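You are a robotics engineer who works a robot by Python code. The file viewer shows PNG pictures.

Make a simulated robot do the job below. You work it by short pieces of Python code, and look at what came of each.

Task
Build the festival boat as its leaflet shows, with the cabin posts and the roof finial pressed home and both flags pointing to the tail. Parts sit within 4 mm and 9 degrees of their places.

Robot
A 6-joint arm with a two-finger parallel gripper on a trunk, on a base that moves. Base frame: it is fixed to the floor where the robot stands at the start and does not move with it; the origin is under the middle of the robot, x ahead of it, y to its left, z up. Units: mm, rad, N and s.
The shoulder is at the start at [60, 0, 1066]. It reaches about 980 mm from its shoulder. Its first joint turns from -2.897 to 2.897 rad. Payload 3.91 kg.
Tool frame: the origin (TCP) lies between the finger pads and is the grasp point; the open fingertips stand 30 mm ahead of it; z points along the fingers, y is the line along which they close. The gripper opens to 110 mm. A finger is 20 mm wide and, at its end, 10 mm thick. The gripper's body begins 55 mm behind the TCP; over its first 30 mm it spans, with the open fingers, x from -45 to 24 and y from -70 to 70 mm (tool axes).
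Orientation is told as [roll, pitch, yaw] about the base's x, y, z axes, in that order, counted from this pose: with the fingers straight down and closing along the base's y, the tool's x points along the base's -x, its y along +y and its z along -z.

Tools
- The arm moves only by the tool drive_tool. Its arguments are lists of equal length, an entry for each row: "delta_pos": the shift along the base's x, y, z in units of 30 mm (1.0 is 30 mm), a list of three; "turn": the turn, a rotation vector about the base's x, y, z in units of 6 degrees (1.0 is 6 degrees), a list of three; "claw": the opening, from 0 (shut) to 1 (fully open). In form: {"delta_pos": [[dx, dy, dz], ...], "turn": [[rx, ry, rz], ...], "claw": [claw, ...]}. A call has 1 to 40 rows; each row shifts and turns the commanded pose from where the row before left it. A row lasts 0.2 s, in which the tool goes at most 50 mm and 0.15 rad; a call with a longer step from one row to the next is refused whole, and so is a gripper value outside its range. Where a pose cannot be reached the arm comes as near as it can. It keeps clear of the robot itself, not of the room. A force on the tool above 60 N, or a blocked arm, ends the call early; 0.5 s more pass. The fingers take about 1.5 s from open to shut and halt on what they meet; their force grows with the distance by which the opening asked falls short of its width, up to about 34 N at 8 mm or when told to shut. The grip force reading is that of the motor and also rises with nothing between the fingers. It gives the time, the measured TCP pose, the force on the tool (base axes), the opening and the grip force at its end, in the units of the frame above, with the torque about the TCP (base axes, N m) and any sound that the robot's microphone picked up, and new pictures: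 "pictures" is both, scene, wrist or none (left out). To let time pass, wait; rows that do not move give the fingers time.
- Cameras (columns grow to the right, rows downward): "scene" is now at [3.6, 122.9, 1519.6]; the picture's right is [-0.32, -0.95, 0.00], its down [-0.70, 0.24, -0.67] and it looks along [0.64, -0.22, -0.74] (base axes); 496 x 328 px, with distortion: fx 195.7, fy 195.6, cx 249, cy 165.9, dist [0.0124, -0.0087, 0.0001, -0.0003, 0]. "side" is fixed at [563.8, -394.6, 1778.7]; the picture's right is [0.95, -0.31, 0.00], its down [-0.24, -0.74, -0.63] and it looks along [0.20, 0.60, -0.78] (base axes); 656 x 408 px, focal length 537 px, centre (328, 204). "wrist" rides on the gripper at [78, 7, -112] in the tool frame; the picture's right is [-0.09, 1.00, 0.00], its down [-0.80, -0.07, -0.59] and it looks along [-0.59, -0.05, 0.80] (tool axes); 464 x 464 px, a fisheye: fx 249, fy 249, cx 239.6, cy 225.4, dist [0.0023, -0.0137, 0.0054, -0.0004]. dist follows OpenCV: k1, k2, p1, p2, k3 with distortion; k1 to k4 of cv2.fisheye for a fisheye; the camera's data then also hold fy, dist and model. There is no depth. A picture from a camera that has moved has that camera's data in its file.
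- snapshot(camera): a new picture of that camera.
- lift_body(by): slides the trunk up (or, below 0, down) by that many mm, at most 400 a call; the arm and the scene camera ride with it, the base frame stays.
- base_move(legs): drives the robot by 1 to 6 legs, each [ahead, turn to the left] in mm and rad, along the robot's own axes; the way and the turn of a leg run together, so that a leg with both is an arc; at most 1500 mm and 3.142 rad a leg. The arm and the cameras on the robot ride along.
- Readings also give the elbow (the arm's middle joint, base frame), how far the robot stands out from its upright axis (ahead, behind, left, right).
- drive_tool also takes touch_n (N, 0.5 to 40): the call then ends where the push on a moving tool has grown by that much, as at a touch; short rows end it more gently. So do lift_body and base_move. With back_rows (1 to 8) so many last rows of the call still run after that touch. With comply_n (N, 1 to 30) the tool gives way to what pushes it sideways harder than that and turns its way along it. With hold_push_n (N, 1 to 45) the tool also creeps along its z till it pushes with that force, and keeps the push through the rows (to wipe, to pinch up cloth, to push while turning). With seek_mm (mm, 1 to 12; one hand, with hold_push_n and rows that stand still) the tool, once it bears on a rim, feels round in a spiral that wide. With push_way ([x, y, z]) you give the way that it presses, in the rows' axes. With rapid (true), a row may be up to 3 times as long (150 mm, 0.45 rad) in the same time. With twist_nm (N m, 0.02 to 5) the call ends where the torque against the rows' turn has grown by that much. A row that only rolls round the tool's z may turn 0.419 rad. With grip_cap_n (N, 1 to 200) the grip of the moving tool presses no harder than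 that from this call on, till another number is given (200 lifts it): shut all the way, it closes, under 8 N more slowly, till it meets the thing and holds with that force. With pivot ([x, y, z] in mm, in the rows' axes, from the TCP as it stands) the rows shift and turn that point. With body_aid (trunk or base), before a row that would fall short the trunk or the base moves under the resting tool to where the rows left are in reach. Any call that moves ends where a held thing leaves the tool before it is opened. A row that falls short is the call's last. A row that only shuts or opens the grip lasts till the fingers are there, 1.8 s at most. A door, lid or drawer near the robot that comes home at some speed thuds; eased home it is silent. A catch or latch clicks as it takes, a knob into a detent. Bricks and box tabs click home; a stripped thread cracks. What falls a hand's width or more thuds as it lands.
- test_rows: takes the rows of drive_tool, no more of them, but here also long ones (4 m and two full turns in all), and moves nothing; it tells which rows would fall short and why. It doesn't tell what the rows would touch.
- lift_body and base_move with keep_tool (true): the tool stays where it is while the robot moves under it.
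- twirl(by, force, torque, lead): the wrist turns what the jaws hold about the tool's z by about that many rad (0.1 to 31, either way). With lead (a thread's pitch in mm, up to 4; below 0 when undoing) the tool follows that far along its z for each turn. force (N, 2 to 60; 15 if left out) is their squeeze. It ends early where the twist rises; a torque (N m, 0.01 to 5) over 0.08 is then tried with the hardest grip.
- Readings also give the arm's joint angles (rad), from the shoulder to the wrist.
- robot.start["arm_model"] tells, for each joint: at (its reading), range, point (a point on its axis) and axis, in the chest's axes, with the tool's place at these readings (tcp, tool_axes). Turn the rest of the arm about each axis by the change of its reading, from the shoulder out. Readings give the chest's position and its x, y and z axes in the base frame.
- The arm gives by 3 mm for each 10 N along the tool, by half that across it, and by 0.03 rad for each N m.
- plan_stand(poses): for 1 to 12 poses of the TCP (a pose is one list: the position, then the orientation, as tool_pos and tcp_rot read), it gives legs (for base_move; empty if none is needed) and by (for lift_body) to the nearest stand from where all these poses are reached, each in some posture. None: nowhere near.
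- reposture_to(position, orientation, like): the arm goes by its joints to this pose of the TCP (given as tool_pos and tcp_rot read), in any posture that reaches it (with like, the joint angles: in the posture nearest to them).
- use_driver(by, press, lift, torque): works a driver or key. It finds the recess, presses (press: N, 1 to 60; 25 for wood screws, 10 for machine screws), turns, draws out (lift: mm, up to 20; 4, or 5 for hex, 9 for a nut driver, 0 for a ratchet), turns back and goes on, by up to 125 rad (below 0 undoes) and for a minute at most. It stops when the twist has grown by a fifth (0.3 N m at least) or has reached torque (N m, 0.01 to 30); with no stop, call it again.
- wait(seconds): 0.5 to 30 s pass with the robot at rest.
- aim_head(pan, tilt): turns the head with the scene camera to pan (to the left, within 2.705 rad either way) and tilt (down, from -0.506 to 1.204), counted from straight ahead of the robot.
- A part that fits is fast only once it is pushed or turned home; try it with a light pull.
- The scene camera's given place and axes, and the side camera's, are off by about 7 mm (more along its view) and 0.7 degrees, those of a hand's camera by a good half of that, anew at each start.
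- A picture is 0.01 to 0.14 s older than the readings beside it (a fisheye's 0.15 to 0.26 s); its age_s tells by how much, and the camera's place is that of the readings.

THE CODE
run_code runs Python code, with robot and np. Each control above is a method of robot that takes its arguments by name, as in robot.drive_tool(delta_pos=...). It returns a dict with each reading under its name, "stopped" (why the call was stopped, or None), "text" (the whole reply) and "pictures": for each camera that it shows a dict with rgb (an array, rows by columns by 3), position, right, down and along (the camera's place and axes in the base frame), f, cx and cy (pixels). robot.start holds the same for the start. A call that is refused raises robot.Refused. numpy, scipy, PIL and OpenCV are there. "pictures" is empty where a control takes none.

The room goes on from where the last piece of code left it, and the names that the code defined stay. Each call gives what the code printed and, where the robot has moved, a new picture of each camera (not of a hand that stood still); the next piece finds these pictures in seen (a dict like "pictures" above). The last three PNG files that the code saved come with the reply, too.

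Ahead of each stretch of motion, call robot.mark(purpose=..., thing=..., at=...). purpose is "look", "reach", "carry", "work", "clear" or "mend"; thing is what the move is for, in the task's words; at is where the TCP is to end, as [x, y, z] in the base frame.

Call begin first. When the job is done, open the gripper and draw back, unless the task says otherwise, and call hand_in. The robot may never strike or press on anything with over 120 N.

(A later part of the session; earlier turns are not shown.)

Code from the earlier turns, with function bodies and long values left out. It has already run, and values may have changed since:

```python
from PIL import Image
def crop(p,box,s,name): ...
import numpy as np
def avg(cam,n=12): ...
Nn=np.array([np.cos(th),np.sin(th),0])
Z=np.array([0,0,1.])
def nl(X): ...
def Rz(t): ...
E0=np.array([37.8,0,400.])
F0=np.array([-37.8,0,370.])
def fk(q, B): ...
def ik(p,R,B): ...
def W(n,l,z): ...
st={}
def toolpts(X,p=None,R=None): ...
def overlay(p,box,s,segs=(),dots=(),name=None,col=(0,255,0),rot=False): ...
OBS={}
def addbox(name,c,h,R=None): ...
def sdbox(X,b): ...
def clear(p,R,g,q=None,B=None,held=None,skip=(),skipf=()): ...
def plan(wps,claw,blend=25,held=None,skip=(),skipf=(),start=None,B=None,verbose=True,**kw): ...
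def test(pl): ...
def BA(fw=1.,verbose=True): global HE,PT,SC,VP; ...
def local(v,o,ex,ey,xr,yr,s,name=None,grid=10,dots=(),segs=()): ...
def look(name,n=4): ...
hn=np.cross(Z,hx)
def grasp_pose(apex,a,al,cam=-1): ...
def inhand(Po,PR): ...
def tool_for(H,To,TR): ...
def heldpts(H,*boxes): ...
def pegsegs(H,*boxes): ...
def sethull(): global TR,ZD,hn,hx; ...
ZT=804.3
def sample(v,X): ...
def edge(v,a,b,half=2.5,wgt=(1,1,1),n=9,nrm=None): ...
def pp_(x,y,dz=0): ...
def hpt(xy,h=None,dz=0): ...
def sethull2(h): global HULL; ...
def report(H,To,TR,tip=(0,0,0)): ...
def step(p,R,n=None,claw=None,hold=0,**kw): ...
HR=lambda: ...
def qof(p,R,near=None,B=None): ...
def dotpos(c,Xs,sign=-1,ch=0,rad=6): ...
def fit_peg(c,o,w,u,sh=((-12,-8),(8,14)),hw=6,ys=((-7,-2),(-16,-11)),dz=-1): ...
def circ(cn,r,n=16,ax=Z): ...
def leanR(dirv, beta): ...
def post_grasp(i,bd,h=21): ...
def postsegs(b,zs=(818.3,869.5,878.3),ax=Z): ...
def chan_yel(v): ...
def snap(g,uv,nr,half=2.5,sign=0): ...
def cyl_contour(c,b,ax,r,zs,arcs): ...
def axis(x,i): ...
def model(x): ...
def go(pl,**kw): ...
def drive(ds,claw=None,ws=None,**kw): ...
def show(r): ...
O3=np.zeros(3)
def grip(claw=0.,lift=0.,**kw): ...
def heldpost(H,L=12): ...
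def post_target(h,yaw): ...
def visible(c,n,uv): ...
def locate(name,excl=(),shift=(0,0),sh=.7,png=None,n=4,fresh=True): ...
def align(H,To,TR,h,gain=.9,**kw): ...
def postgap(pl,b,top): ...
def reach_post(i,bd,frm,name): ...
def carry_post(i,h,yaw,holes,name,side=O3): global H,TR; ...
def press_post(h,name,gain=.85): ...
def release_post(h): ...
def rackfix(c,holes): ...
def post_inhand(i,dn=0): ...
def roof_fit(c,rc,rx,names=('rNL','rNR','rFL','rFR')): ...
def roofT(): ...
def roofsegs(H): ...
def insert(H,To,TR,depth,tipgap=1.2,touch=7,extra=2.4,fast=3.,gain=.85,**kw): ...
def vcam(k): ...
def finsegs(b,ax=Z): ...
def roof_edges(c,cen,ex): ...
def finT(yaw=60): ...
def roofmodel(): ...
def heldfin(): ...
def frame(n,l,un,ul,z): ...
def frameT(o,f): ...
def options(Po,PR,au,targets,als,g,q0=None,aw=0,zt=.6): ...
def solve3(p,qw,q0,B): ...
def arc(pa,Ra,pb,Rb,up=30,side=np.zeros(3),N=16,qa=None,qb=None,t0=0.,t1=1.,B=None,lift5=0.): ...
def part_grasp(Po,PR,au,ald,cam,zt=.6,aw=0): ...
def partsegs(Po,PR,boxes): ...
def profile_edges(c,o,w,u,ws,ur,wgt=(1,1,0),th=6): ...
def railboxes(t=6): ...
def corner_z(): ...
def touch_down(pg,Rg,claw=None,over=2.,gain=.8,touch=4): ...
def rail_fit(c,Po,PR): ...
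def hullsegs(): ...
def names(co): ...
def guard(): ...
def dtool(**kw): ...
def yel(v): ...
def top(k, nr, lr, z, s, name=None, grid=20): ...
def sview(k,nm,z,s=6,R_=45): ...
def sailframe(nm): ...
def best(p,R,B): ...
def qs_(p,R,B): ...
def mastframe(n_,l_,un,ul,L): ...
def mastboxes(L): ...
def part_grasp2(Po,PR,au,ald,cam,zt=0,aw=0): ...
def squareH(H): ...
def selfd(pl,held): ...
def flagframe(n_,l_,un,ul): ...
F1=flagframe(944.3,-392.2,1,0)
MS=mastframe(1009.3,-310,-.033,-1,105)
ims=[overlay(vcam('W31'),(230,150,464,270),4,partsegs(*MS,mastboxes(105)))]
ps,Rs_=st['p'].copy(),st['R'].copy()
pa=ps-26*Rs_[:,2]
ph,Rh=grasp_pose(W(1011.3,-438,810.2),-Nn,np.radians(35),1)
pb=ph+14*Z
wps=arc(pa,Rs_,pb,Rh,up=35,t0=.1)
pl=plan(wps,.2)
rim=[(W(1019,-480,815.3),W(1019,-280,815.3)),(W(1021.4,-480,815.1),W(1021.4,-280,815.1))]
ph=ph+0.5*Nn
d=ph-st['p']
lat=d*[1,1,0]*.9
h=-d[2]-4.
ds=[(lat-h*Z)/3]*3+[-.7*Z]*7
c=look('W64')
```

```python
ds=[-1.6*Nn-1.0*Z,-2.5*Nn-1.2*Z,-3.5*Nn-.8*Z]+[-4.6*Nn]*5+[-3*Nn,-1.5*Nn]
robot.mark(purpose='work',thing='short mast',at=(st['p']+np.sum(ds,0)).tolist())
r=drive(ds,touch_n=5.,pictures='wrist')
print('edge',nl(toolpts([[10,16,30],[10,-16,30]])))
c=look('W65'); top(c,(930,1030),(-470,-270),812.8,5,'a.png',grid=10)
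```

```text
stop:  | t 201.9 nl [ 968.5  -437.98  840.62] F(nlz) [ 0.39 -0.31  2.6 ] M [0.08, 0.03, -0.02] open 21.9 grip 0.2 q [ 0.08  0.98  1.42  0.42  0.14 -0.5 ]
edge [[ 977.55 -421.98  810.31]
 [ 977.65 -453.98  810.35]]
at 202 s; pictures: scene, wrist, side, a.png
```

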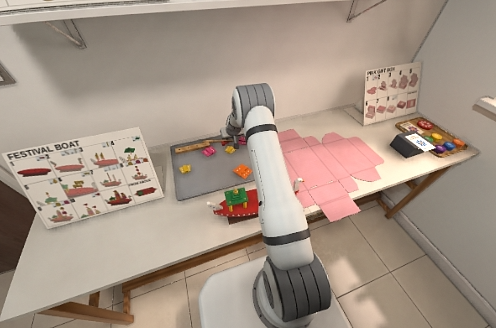

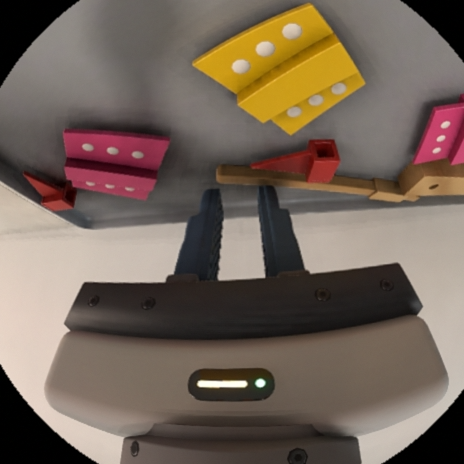

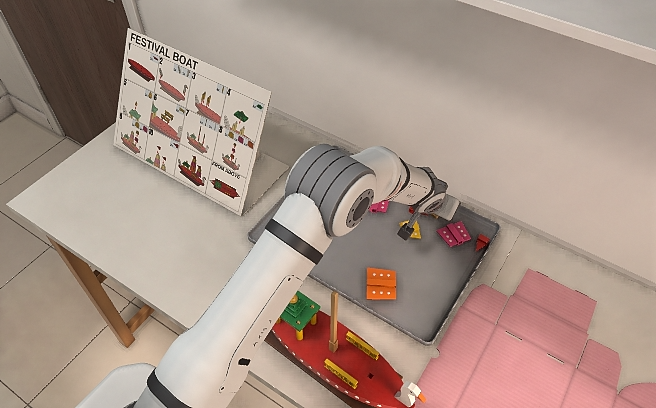

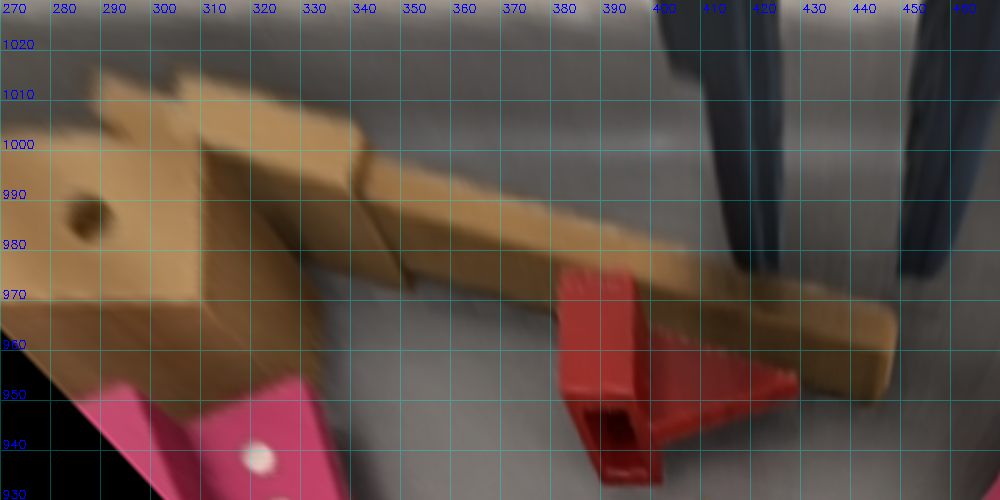

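```python
def flagboxes(): return [((-7,0,-7),(7,22.7,7))]
def flagsegs(o,R_):
    s=partsegs(o,R_,flagboxes()); a,b,t=[o+R_@np.array(x) for x in((7,.7,1.5),(7,22,1.5),(36.3,11.4,1.5))]
    return s+[(a,t),(b,t)]
MS=mastframe(1000.8,-312,-.263,-.965,107)
addbox('mast2',MS[0]+60*MS[1][:,1],(5,81,5),MS[1])
pg,Rg=grasp_pose(W(951,-392.2,813.5),-Nn,np.radians(22),1)
pa=st['p']+13*Z+2*Nn; pb=pg+13*Z
robot.mark(purpose='reach',thing='flag 1',at=pg.tolist())
wps=arc(pa,st['R'],pb,Rg,up=6,N=6)
pl=plan(wps,.2,blend=8,v=25,acc=10); print(pl['qs'])
assert pl['margin']>.1
r=go(pl)
c=look('W66'); overlay(c,(160,110,340,230),6,flagsegs(*F1)+partsegs(*MS,mastboxes(107)),name='a.png')
```

```text
rows 6 joint margin 1.08 min|q5| 0.14 q end [ 0.    0.95  1.34  0.02  0.46 -0.04] clear [(2.6, ('fing', 'mast2'), 1), (9.7, ('fing', 'flag1'), 6), (12.0, ('fing', 'table'), 1), (21.3, ('fing', 'y2'), 6)]
[[ 0.08  0.98  1.42  0.42  0.14 -0.49]
 [ 0.08  0.98  1.42  0.4   0.15 -0.47]
 [ 0.07  0.96  1.41  0.32  0.2  -0.39]
 [ 0.05  0.94  1.39  0.2   0.3  -0.25]
 [ 0.03  0.95  1.37  0.1   0.38 -0.14]
 [ 0.01  0.95  1.35  0.04  0.44 -0.07]
 [ 0.    0.95  1.34  0.02  0.46 -0.04]]
stop:  | t 203.4 nl [ 948.71 -393.4   857.95] F(nlz) [-0.61 -0.29 -0.8 ] M [0.0, 0.02, 0.03] open 21.9 grip 0.1 q [ 0.01  0.96  1.34  0.03  0.47 -0.05]
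   off target nlz [-0.33 -1.2  -0.11] deg 0.49
at 203 s; pictures: scene, wrist, side, a.png
```

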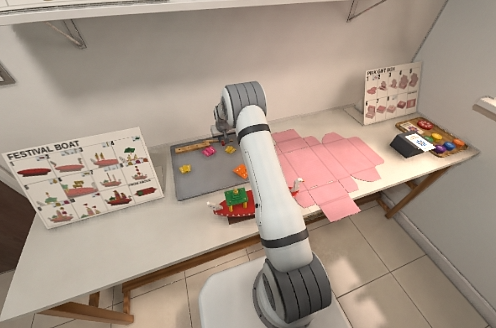

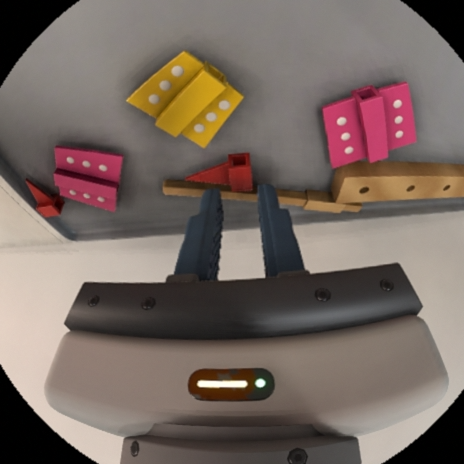

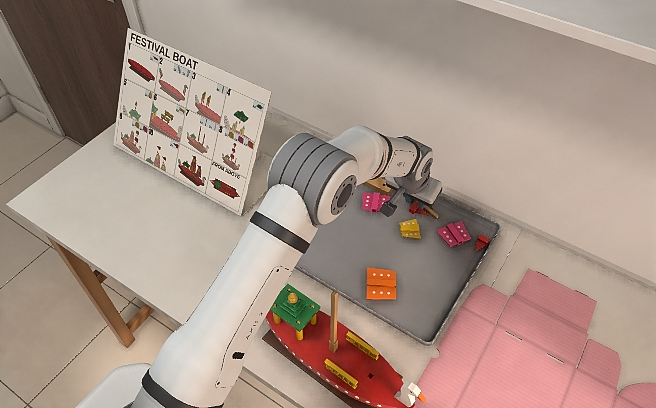

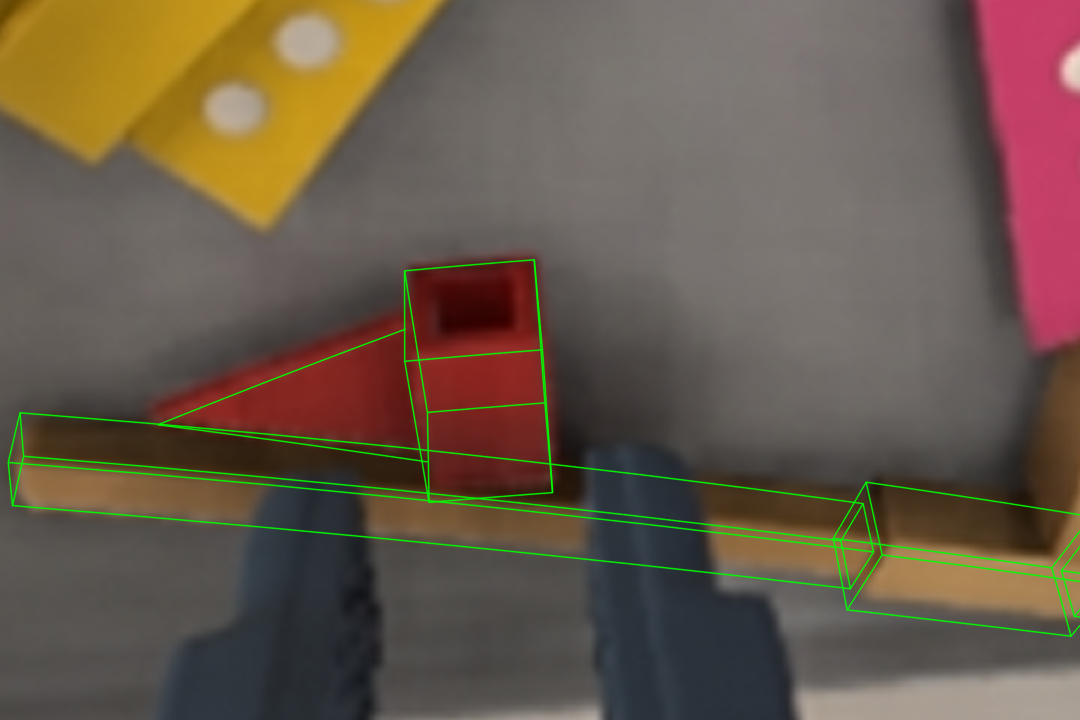

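```python
pg=pg-0.8*Nn
r=touch_down(pg,Rg,over=0.3,touch=3)
c=look('W67'); overlay(c,(160,130,320,230),6,flagsegs(*F1),name='a.png'); crop(c,(160,130,320,230),6,'b.png')
```

```text
stop:  | t 205.2 nl [ 949.2  -391.73  844.03] F(nlz) [ 0.17 -0.26  1.  ] M [-0.03, -0.06, 0.04] open 21.9 grip 0.1 q [ 0.    0.98  1.34  0.01  0.44 -0.03]
   vs plan [ 0.97  0.47 -1.03] corner z 812.47
at 205 s; pictures: scene, wrist, side, a.png, b.png
```

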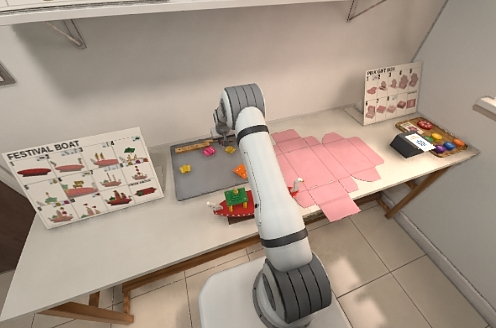

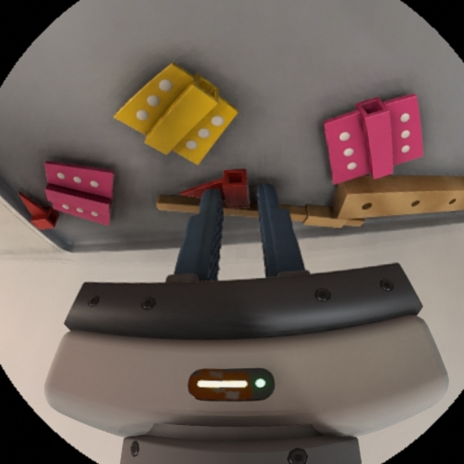

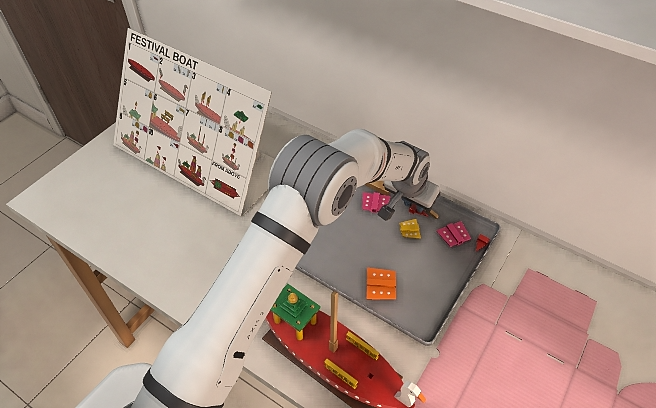

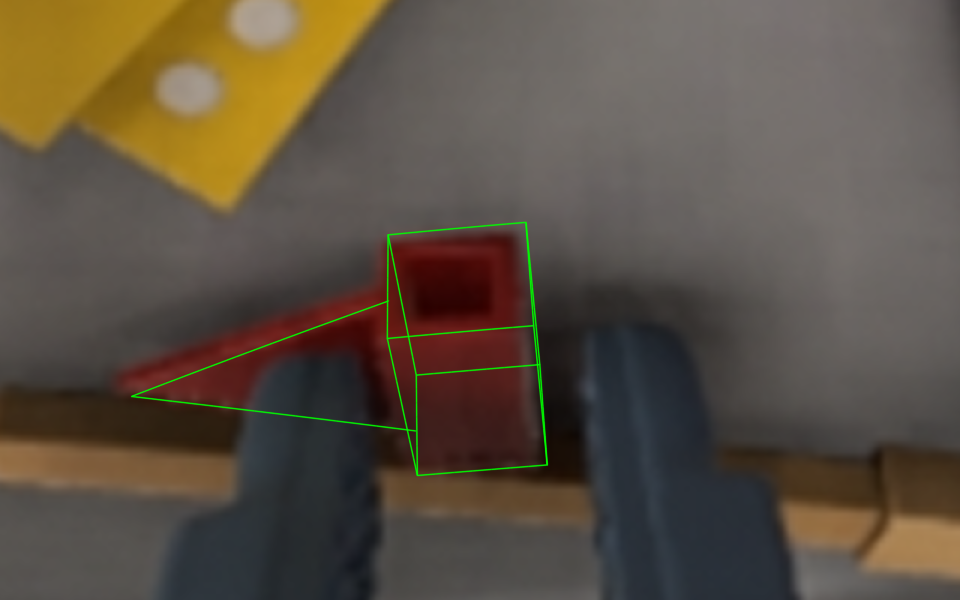

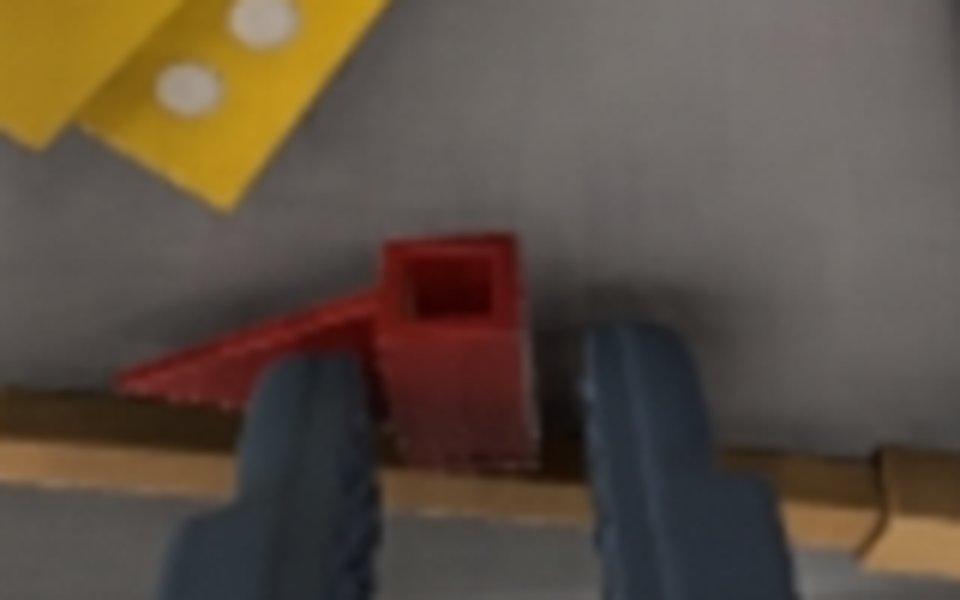

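```python
r=drive([.9*Z,O3],[.2,0.],pictures='wrist')
c=look('W68')
H=squareH(inhand(F1[0]-0.6*Nn,F1[1])); print(H)
def flagH(H): 
    return flagsegs(toolpts(H[0])[0],st['R']@H[1])
overlay(c,(160,130,320,230),6,flagH(H),name='a.png')
FS=flagframe(835,-350,0,1)
pq,Rq=tool_for(H,*FS); print(nl(pq),qof(pq,Rq))
OBS.pop('flag1',None)
held=heldpts(H,((-7,0,-7),(7,22.7,7)),((7,0,-1.5),(36,22,1.5)))
pa=st['p']+20*Z
wps=arc(pa,st['R'],pq+18*Z,Rq,up=16,N=10)+[(pq+2.5*Z,Rq)]
pl=plan(wps,0.,held=held,blend=12); test(pl); print(pl['clear'][:8])
```

```text
stop:  | t 205.9 nl [ 948.53 -391.36  844.37] F(nlz) [-0.36  0.03  1.1 ] M [-0.02, 0.02, 0.0] open 12.7 grip 33.7 q [ 0.    0.97  1.35  0.01  0.44 -0.02]
(array([16.89, -0.  , 28.85]), array([[ 0.  , -0.93, -0.38],
       [-1.  ,  0.  , -0.  ],
       [ 0.  ,  0.38, -0.93]]))
[[ 835.   -345.17  844.37]] [ 0.05  0.9   1.5   0.53  0.84 -2.02]
rows 17 joint margin 0.98 min|q5| 0.44 q end [ 0.05  0.9   1.5   0.53  0.84 -2.02] clear [(2.8, ('held', 'table'), 17), (4.0, ('held', 'mast2'), 1), (11.0, ('held', 'y2'), 1), (11.7, ('fing', 'table'), 17)]
every row is in reach
[(2.8, ('held', 'table'), 17), (4.0, ('held', 'mast2'), 1), (11.0, ('held', 'y2'), 1), (11.7, ('fing', 'table'), 17), (13.4, ('fing', 'mast2'), 1), (21.9, ('held', 'p1'), 7), (25.1, ('fing', 'y2'), 2), (30.6, ('fing', 'p1'), 5)]
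at 206 s; pictures: scene, wrist, side, a.png
```

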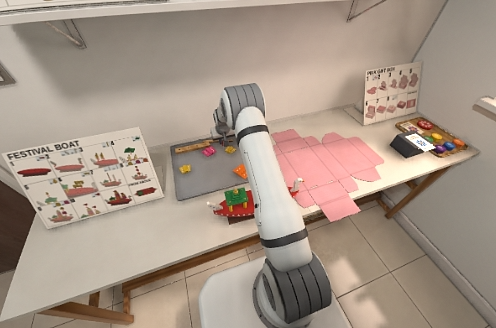

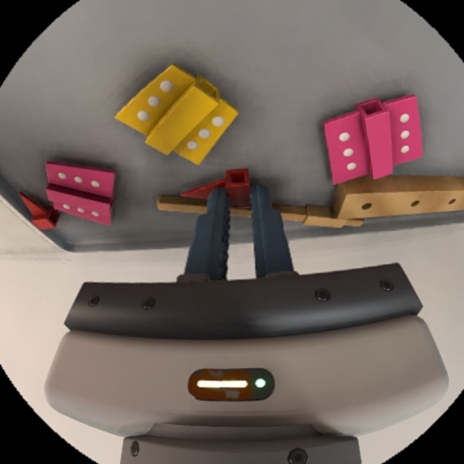

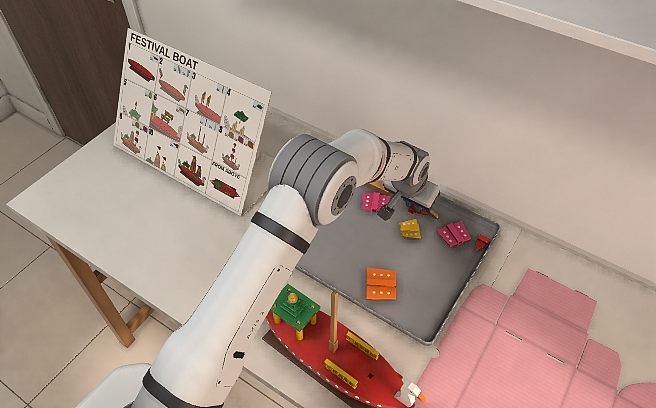

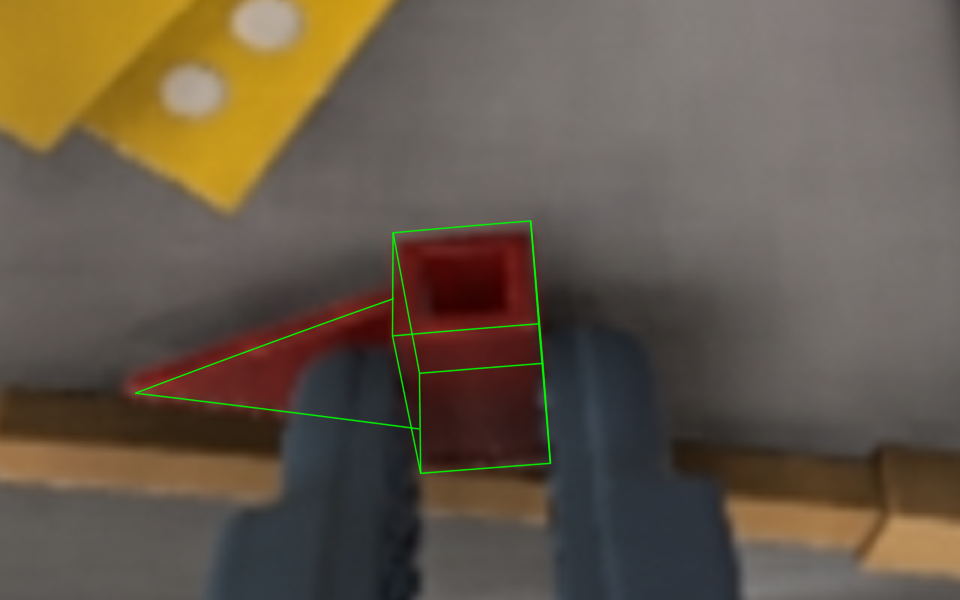

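```python
robot.mark(purpose='carry',thing='flag 1',at=pq.tolist())
r=go(pl)
h=st['p'][2]-pq[2]+1.2; k=int(np.ceil(h/.9))
r=drive([-h/k*Z]*k,touch_n=2.5,pictures='wrist'); print('dz',st['p'][2]-pq[2])
c=look('W69'); overlay(c,(160,130,320,230),6,flagH(H),name='a.png')
```

```text
stop:  | t 209.6 nl [ 835.52 -345.13  848.43] F(nlz) [0.01 0.5  0.3 ] M [0.0, 0.02, 0.01] open 12.7 grip 33.8 q [ 0.06  0.9   1.5   0.53  0.84 -2.02]
   off target nlz [0.52 0.05 1.55] deg 0.33
stop: stopped in row 6: the force on the tool changed by as much a | t 211.4 nl [ 835.4  -346.51  844.61] F(nlz) [-0.31  0.25  1.6 ] M [-0.03, -0.03, 0.0] open 12.7 grip 34.2 q [ 0.06  0.9   1.5   0.53  0.84 -2.03]
dz 0.23507240534854645
at 211 s; pictures: scene, wrist, side, a.png
```

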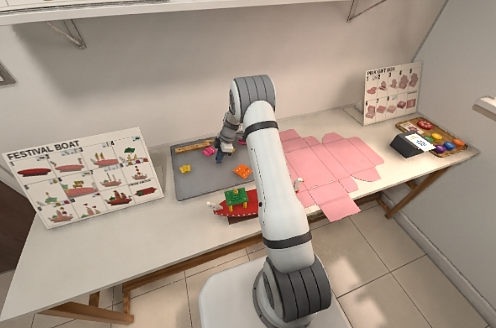

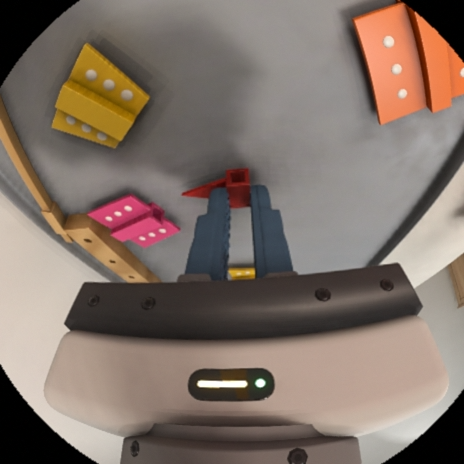

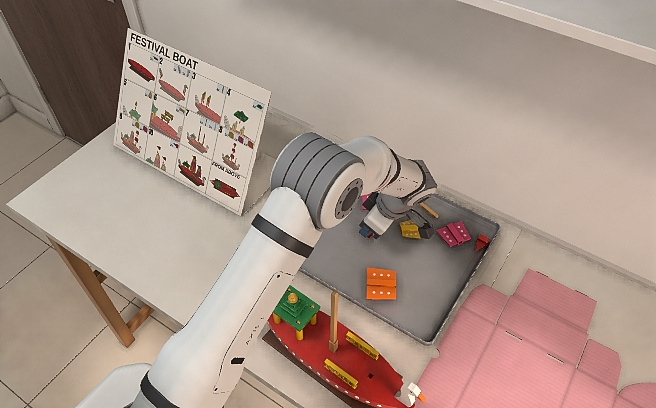

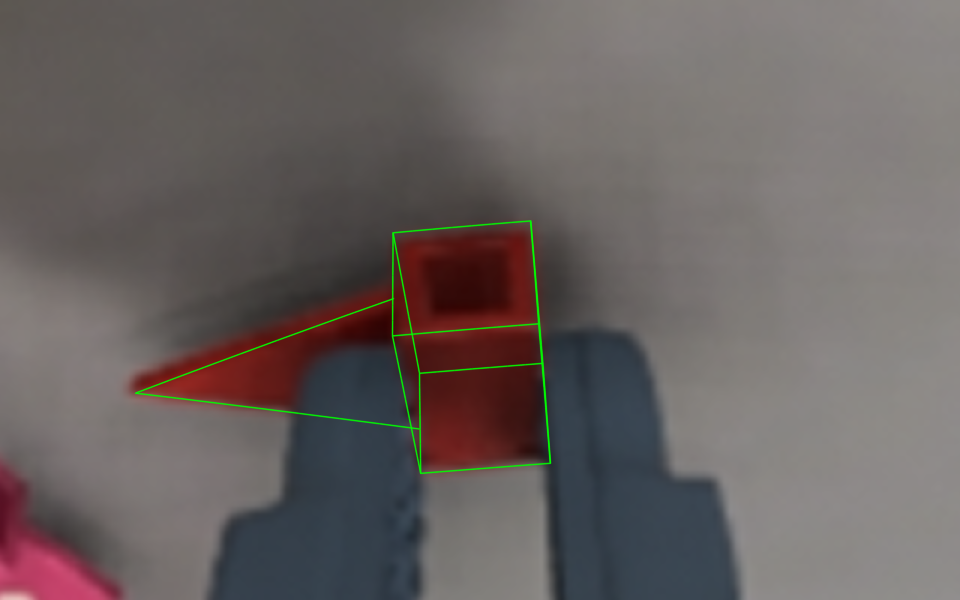

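```python
F1=(toolpts(H[0])[0]*[1,1,0]+(ZT+7)*Z,FS[1]); addbox('flag1',F1[0]+11.3*F1[1][:,1]+14*F1[1][:,0],(22,11.3,7),F1[1])
MS=mastframe(1000.2,-310,-.268,-.963,107)
ims=[local(vcam(k),MS[0]+4*MS[1][:,2],MS[1][:,1],-MS[1][:,0],(-30,160),(-22,22),6) for k in('W69','W66','W65')]
Image.fromarray(np.vstack(ims)).save('a.png')
OBS.pop('mast2',None)
for ald in(25,30,35,40):
    for au in(62,72,82,92):
        pg,Rg=part_grasp2(*MS,au,ald,1); q=ik(pg,Rg,st['B'])
        print(ald,au,q[0] if q else None,[x for x in clear(pg,Rg,22,q[0] if q else None,st['B']) if x[2]!='table'][:3])
v=vcam('W69'); crop(vcam('W58'),(330,150,464,260),6,'b.png')
```

```text
25 62 [ 0.09  1.26  0.77  0.49  1.09 -1.63] [(2.6, 'body', 'wall'), (10.1, 'fing', 'rimF'), (22.8, 'fing', 'p1')]
25 72 [ 0.1   1.25  0.78  0.49  1.09 -1.65] [(5.3, 'body', 'wall'), (12.8, 'fing', 'rimF'), (30.3, 'fing', 'p1')]
25 82 [ 0.12  1.25  0.8   0.49  1.09 -1.66] [(7.9, 'body', 'wall'), (15.5, 'fing', 'rimF'), (29.4, 'fing', 'y2')]
25 92 [ 0.13  1.24  0.81  0.49  1.09 -1.68] [(10.6, 'body', 'wall'), (18.1, 'fing', 'rimF'), (22.4, 'fing', 'y2')]
30 62 [ 0.11  1.26  0.79  0.59  1.09 -1.71] [(4.7, 'body', 'wall'), (10.3, 'fing', 'rimF'), (23.4, 'fing', 'p1')]
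30 72 [ 0.13  1.26  0.8   0.59  1.09 -1.73] [(7.4, 'body', 'wall'), (13.0, 'fing', 'rimF'), (30.9, 'fing', 'p1')]
30 82 [ 0.14  1.25  0.81  0.59  1.09 -1.74] [(10.1, 'body', 'wall'), (15.7, 'fing', 'rimF'), (27.6, 'fing', 'y2')]
30 92 [ 0.15  1.25  0.82  0.59  1.1  -1.76] [(12.8, 'body', 'wall'), (18.3, 'fing', 'rimF'), (20.6, 'fing', 'y2')]
35 62 [ 0.14  1.27  0.8   0.69  1.1  -1.79] [(6.9, 'body', 'wall'), (10.5, 'fing', 'rimF'), (24.0, 'fing', 'p1')]
35 72 [ 0.15  1.27  0.81  0.69  1.11 -1.8 ] [(9.5, 'body', 'wall'), (13.2, 'fing', 'rimF'), (31.5, 'fing', 'p1')]
35 82 [ 0.16  1.26  0.82  0.69  1.11 -1.82] [(12.2, 'body', 'wall'), (15.9, 'fing', 'rimF'), (25.4, 'fing', 'y2')]
35 92 [ 0.18  1.26  0.83  0.69  1.11 -1.83] [(14.9, 'body', 'wall'), (18.6, 'fing', 'rimF'), (18.8, 'fing', 'y2')]
40 62 [ 0.16  1.29  0.81  0.79  1.12 -1.86] [(8.9, 'body', 'wall'), (10.8, 'fing', 'rimF'), (24.7, 'fing', 'p1')]
40 72 [ 0.17  1.28  0.81  0.79  1.13 -1.87] [(11.6, 'body', 'wall'), (13.5, 'fing', 'rimF'), (29.5, 'fing', 'y2')]
40 82 [ 0.19  1.28  0.82  0.79  1.13 -1.89] [(14.3, 'body', 'wall'), (16.2, 'fing', 'rimF'), (23.2, 'fing', 'y2')]
40 92 [ 0.2   1.28  0.82  0.78  1.14 -1.9 ] [(16.8, 'fing', 'y2'), (17.0, 'body', 'wall'), (18.9, 'fing', 'rimF')]
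at 211 s; pictures: a.png, b.png
```

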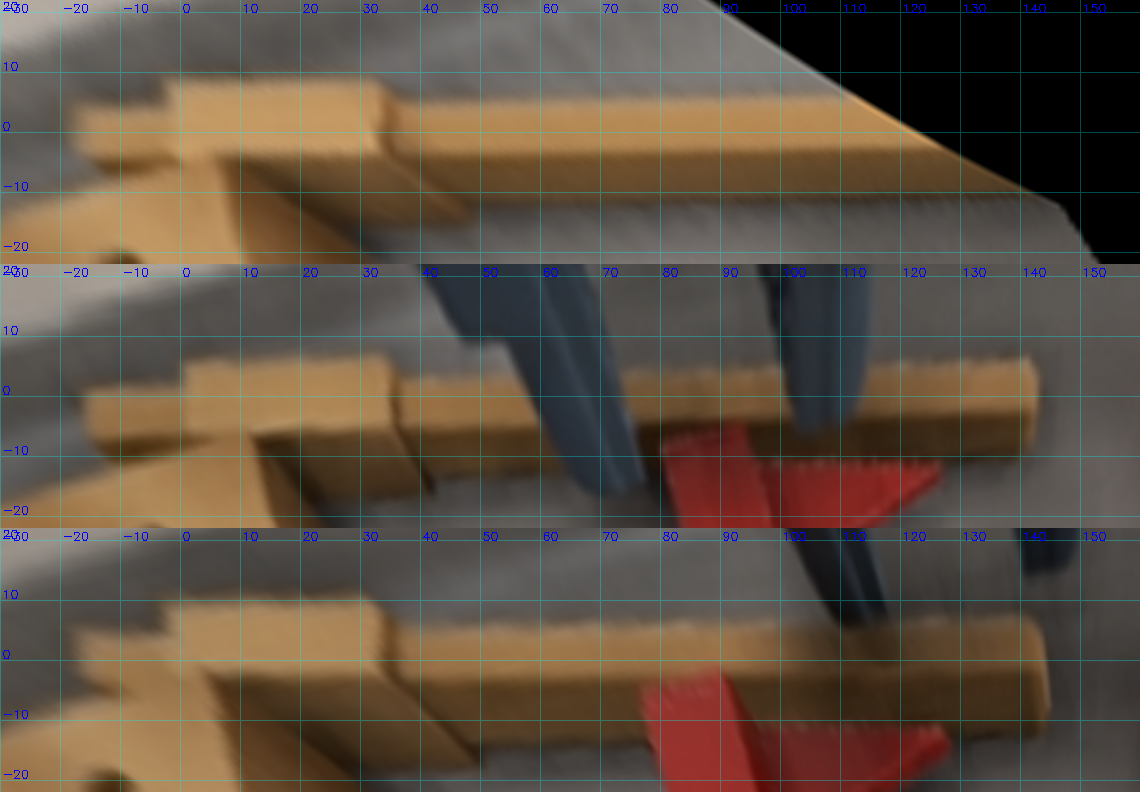

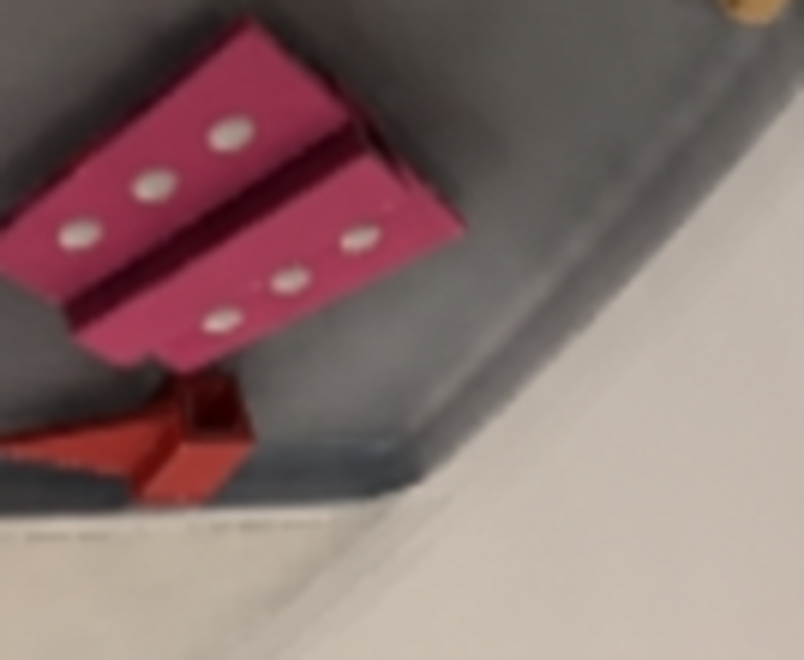

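```python
MS=mastframe(1000.0,-310.5,-.260,-.966,107)
pg,Rg=part_grasp2(*MS,80,33,1)
ps,Rs_=st['p'].copy(),st['R'].copy()
pa=ps+18*Z; pb=pg+22*Z-6*Nn
robot.mark(purpose='clear',thing='flag 1',at=pa.tolist())
r=drive([O3],[0.2])
robot.mark(purpose='reach',thing='short mast',at=pg.tolist())
pl=plan(arc(pa,Rs_,pb,Rg,up=14,N=10),.2,blend=12,skipf=('flag1',))
assert pl['clear'][0][0]>8 and pl['margin']>.1
r=go(pl)
c=look('W70')
overlay(c,(180,60,320,280),5,partsegs(*MS,mastboxes(107)),name='a.png')
local(c,MS[0]+4*MS[1][:,2],MS[1][:,1],-MS[1][:,0],(-30,160),(-22,22),6,'b.png')
```

```text
stop:  | t 212.3 nl [ 834.51 -345.2   844.55] F(nlz) [0.2 0.1 0.2] M [-0.01, 0.0, 0.03] open 22.0 grip 0.0 q [ 0.06  0.9   1.51  0.53  0.84 -2.03]
    mean force: [0.07, 0.0, 0.62]
rows 8 joint margin 0.83 min|q5| 0.84 q end [ 0.15  1.21  0.86  0.65  1.11 -1.79] clear [(16.1, ('body', 'wall'), 8), (16.8, ('fing', 'table'), 1), (24.5, ('fing', 'y2'), 5), (27.1, ('fing', 'rimF'), 8)]
stop:  | t 214.3 nl [ 970.62 -394.83  856.09] F(nlz) [ 0.16 -0.76  0.5 ] M [-0.02, 0.03, 0.01] open 22.0 grip 0.0 q [ 0.15  1.21  0.86  0.65  1.11 -1.79]
   off target nlz [-0.53  0.59 -0.81] deg 0.29
at 214 s; pictures: scene, wrist, side, a.png, b.png
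```

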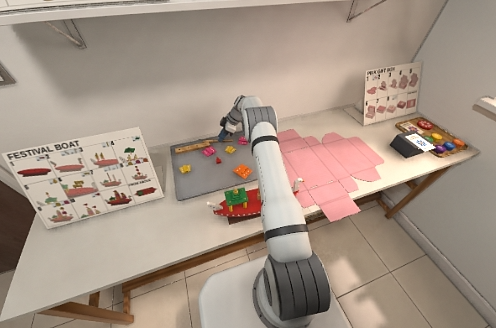

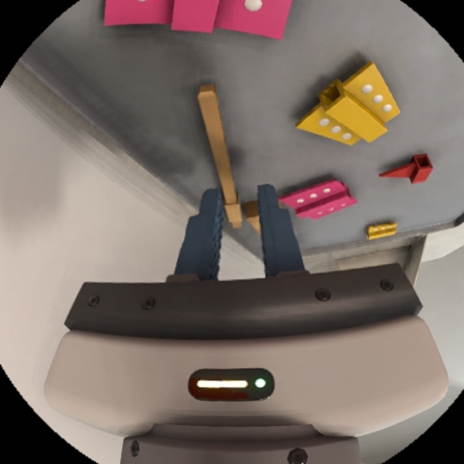

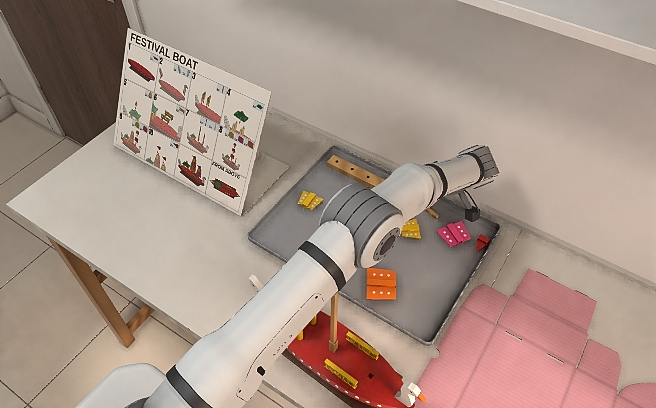

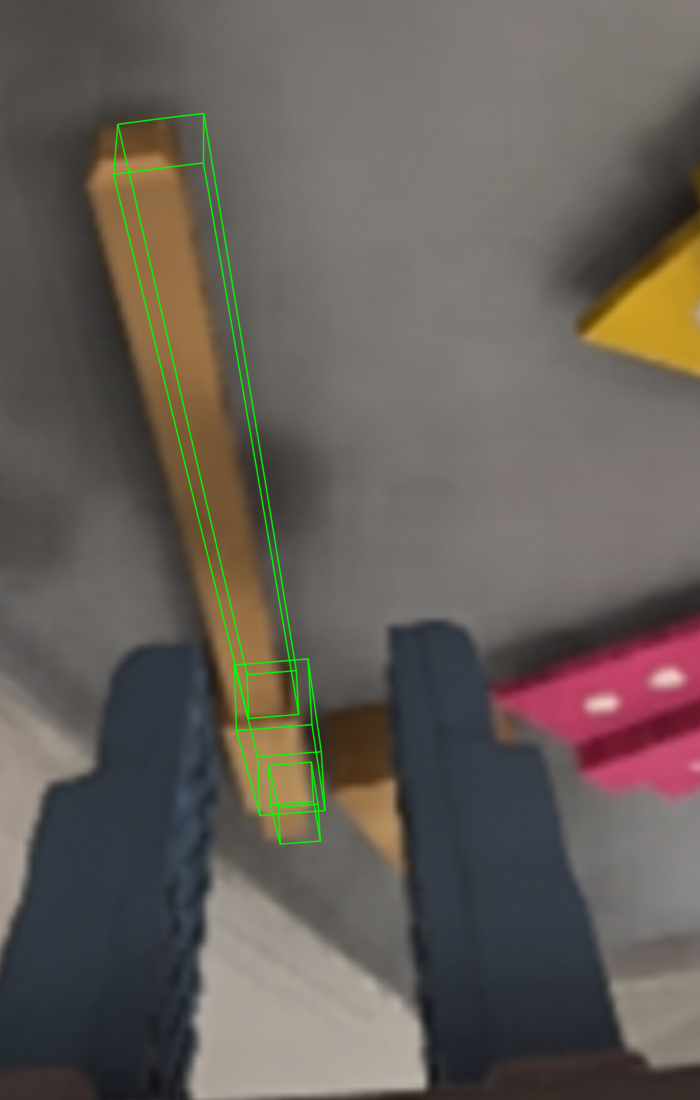

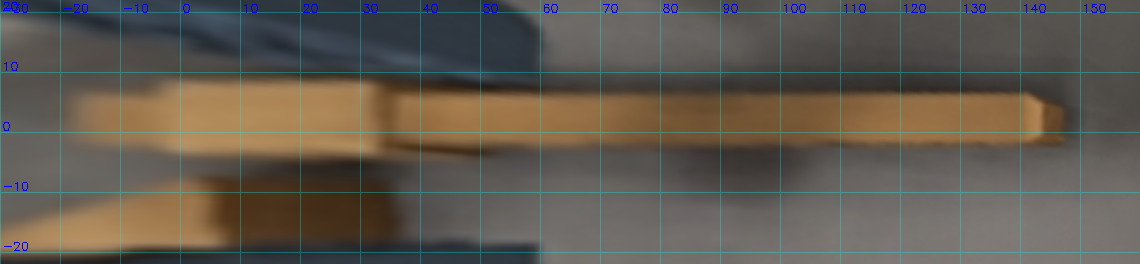

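```python
_clear=clear
def clear(p,R,g,q=None,B=None,held=None,skip=(),skipf=()):
    out=_clear(p,R,g,q,B,held,skip,skipf)
    if q is not None:
        _,_,el,w=fk(q,B); sh=np.array([B[0],B[1],B[3]])+Rz(B[2])@[60,0,0]; X=np.linspace(sh,el,30)
        out+=[(round(float(sdbox(X,b).min()-75),1),'upper',n) for n,b in OBS.items() if n not in skip]
    return sorted(out)
MS=(MS[0]-2.2*MS[1][:,0]+0.5*MS[1][:,1],MS[1])
pg,Rg=part_grasp2(*MS,80,33,1)
cl=clear(pg,Rg,22,qof(pg,Rg),st['B']); print(cl[:4],[x for x in cl if x[1]=='upper'][:2])
assert [x for x in cl if x[1]=='upper'][0][0]>15
r=touch_down(pg,Rg,over=2.2,gain=.95)
c=look('W71')
local(c,MS[0]+4*MS[1][:,2],MS[1][:,1],-MS[1][:,0],(-30,160),(-22,22),6,'b.png')
overlay(c,(180,60,320,280),4,partsegs(*MS,mastboxes(107)),name='a.png')
```

```text
[(0.8, 'fing', 'table'), (6.2, 'upper', 'mast1'), (8.1, 'body', 'wall'), (12.9, 'fing', 'rimF')] [(6.2, 'upper', 'mast1'), (113.8, 'upper', 'finial')]
Traceback (most recent call last):
  File "code130", line 12, in <module>
    assert [x for x in cl if x[1]=='upper'][0][0]>15
           ^^^^^^^^^^^^^^^^^^^^^^^^^^^^^^^^^^^^^^^^^
AssertionError
at 214 s; pictures: none, as the robot has not moved
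```

```python
B=st['B']; sh=np.array([B[0],B[1],B[3]])+Rz(B[2])@[60,0,0]; _,_,el,w=fk(st['q'],B)
print(nl(sh),nl(el),nl(w),E0,F0,st['r']['elbow'])
sd=dict(SC); s_=avg('side',4); sd['rgb']=s_['rgb']
mt=PT['hm1']+202*Z
overlay(sd,(150,130,520,408),3,[(sh,el),(el,w),(PT['hm1'],mt)],name='a.png')
sc=avg('scene',4)
overlay(sc,(180,80,360,328),4,[(sh,el),(el,w),(PT['hm1'],mt)],name='b.png')
print(nl(mt),nl(sd['position']),nl(sc['position']))
```

```text
[[ 222.71 -377.11 1065.91]] [[ 604.63 -443.77 1171.37]] [[ 942.75 -502.78 1028.11]] [ 37.8   0.  400. ] [-37.8   0.  370. ] [750.7, 26.7, 1174.1]
[[ 549.6  -436.55 1051.63]] [[ 197.82 -656.98 1781.78]] [[ 168.77 -253.83 1519.6 ]]
at 214 s; pictures: a.png, b.png
```

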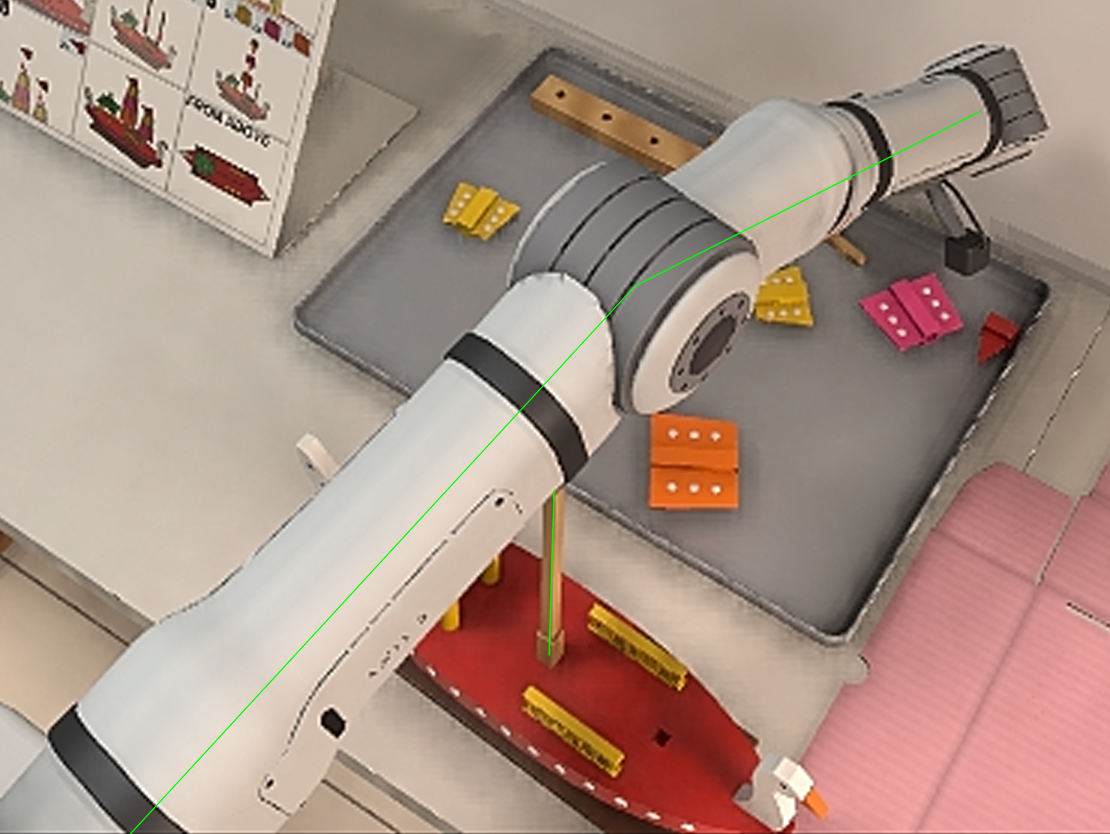

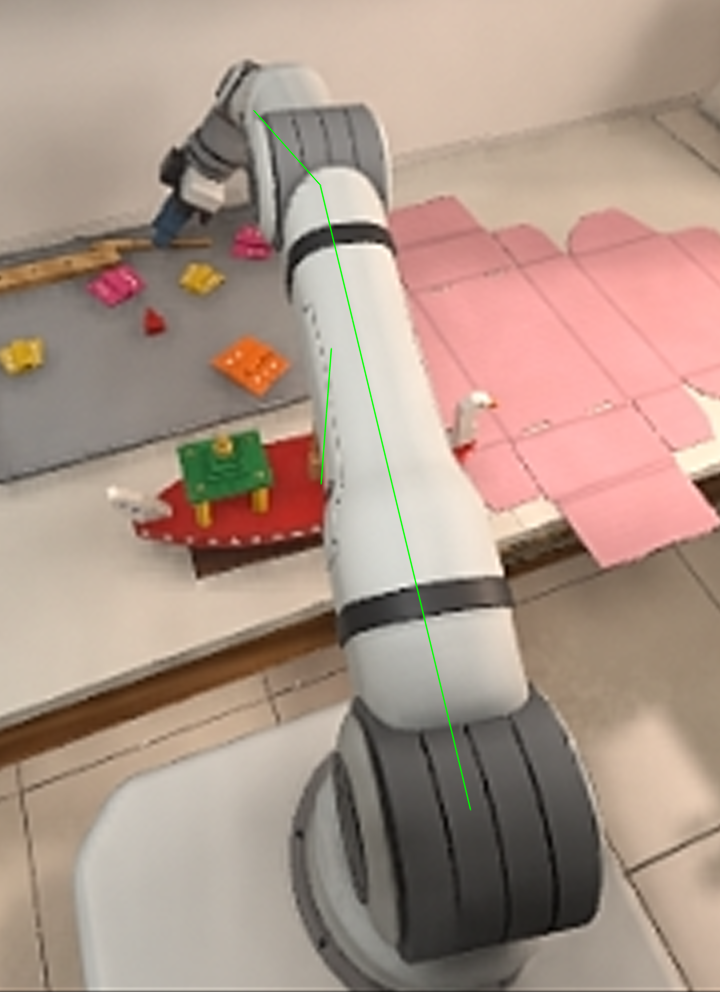

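```python
def clear(p,R,g,q=None,B=None,held=None,skip=(),skipf=()):
    out=_clear(p,R,g,q,B,held,skip,skipf)
    if q is not None:
        _,_,el,w=fk(q,B); sh=np.array([B[0],B[1],B[3]])+Rz(B[2])@[60,0,0]; X=np.linspace(sh,el,30)
        out+=[(round(float(sdbox(X,b).min()-60),1),'upper',n) for n,b in OBS.items() if n not in skip]
    return sorted(out)
r=touch_down(pg,Rg,over=2.2,gain=.95)
c=look('W71')
local(c,MS[0]+4*MS[1][:,2],MS[1][:,1],-MS[1][:,0],(-30,160),(-22,22),6,'b.png')
overlay(c,(180,60,320,280),4,partsegs(*MS,mastboxes(107)),name='a.png')
```

```text
stop:  | t 216.6 nl [ 980.45 -397.11  834.77] F(nlz) [-0.67  0.28  2.8 ] M [0.03, 0.0, 0.0] open 21.9 grip 0.1 q [ 0.15  1.28  0.77  0.64  1.13 -1.78]
   vs plan [ 1.31 -0.64 -0.14] corner z 804.13
at 217 s; pictures: scene, wrist, side, b.png, a.png
```

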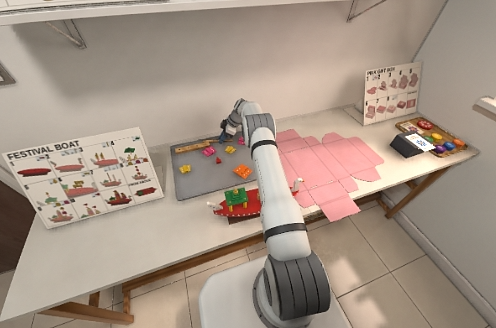

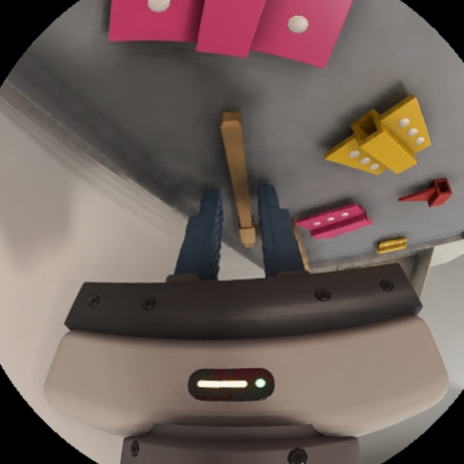

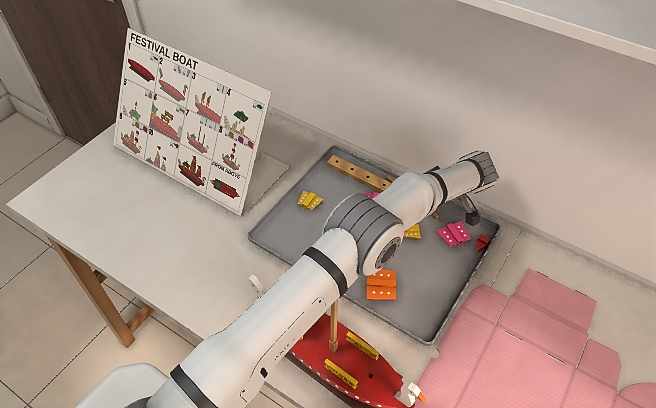

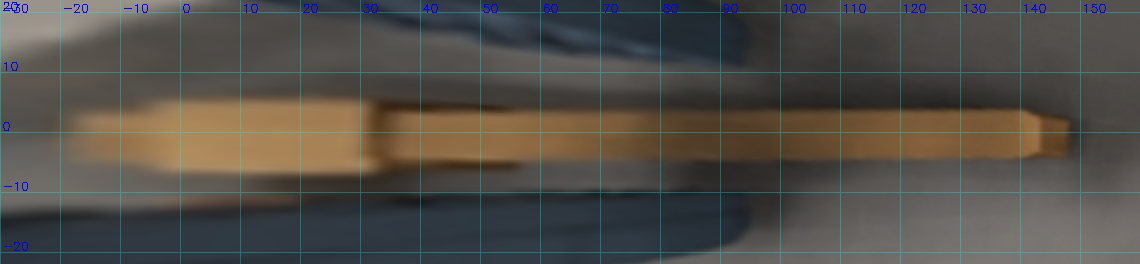

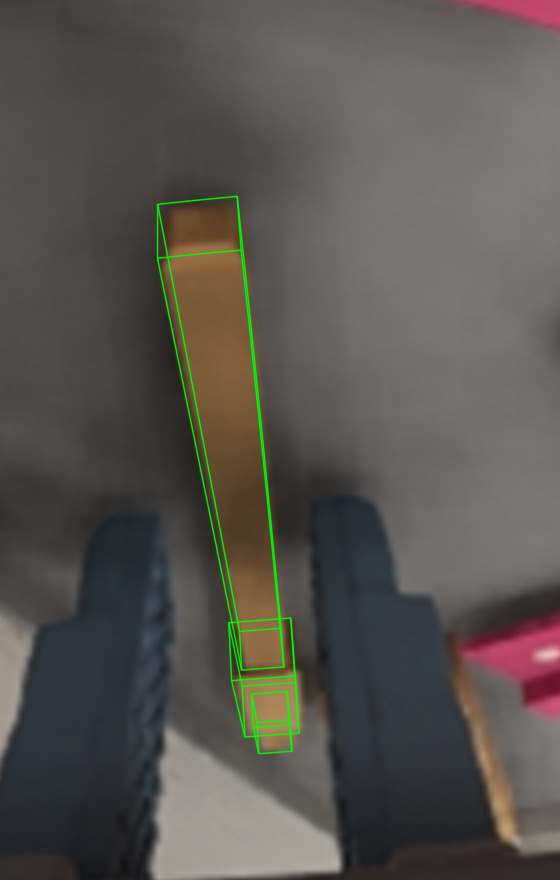

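```python
Po,PR=MS[0]+0.5*MS[1][:,0],MS[1]
Hpre=inhand(Po,PR)
r=grip(0.,0.6,pictures='wrist')
c=look('W72')
H=squareH((Hpre[0]-0.3*Hpre[1][:,2],Hpre[1])); print(Hpre[0],inhand(Po,PR)[0])
overlay(c,(190,100,300,280),6,pegsegs(H,*mastboxes(107)),name='a.png')
To,TR=frameT(PT['hm2'],hn)
pq,Rq=tool_for(H,To+(20+6)*Z,TR)
held=heldpts(H,*mastboxes(107))
pa=st['p']+30*Z-8*Nn
wps=arc(pa,st['R'],pq+32*Z,Rq,up=40,t0=.08)+[(pq,Rq)]
pl=plan(wps,0.,held=held,blend=15)
test(pl); print(pl['clear'][:12]); print(selfd(pl,held))
```

```text
stop:  | t 217.6 nl [ 978.93 -397.03  834.92] F(nlz) [-0.2  -0.74  4.  ] M [-0.02, -0.02, -0.02] open 6.8 grip 34.3 q [ 0.15  1.28  0.78  0.64  1.12 -1.78]
[-61.13   1.58  67.92] [-61.31   0.15  68.23]
rows 21 joint margin 0.31 min|q5| 1.12 q end [ 0.27  0.71  1.78 -0.19  1.65 -0.14] clear [(2.0, ('held', 'rack'), 1), (6.0, ('held', 'hull'), 21), (8.4, ('held', 'table'), 1), (9.1, ('fing', 'table'), 1)]
every row is in reach
[(2.0, ('held', 'rack'), 1), (6.0, ('held', 'hull'), 21), (8.4, ('held', 'table'), 1), (9.1, ('fing', 'table'), 1), (10.4, ('body', 'wall'), 1), (14.7, ('held', 'rail2'), 17), (23.8, ('held', 'rail1'), 21), (27.2, ('held', 'rimF'), 2), (28.3, ('held', 'p2'), 2), (36.2, ('held', 'p1'), 3), (37.2, ('held', 'y2'), 3), (41.0, ('fing', 'swan'), 21)]
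178.0
at 218 s; pictures: scene, wrist, side, a.png
```

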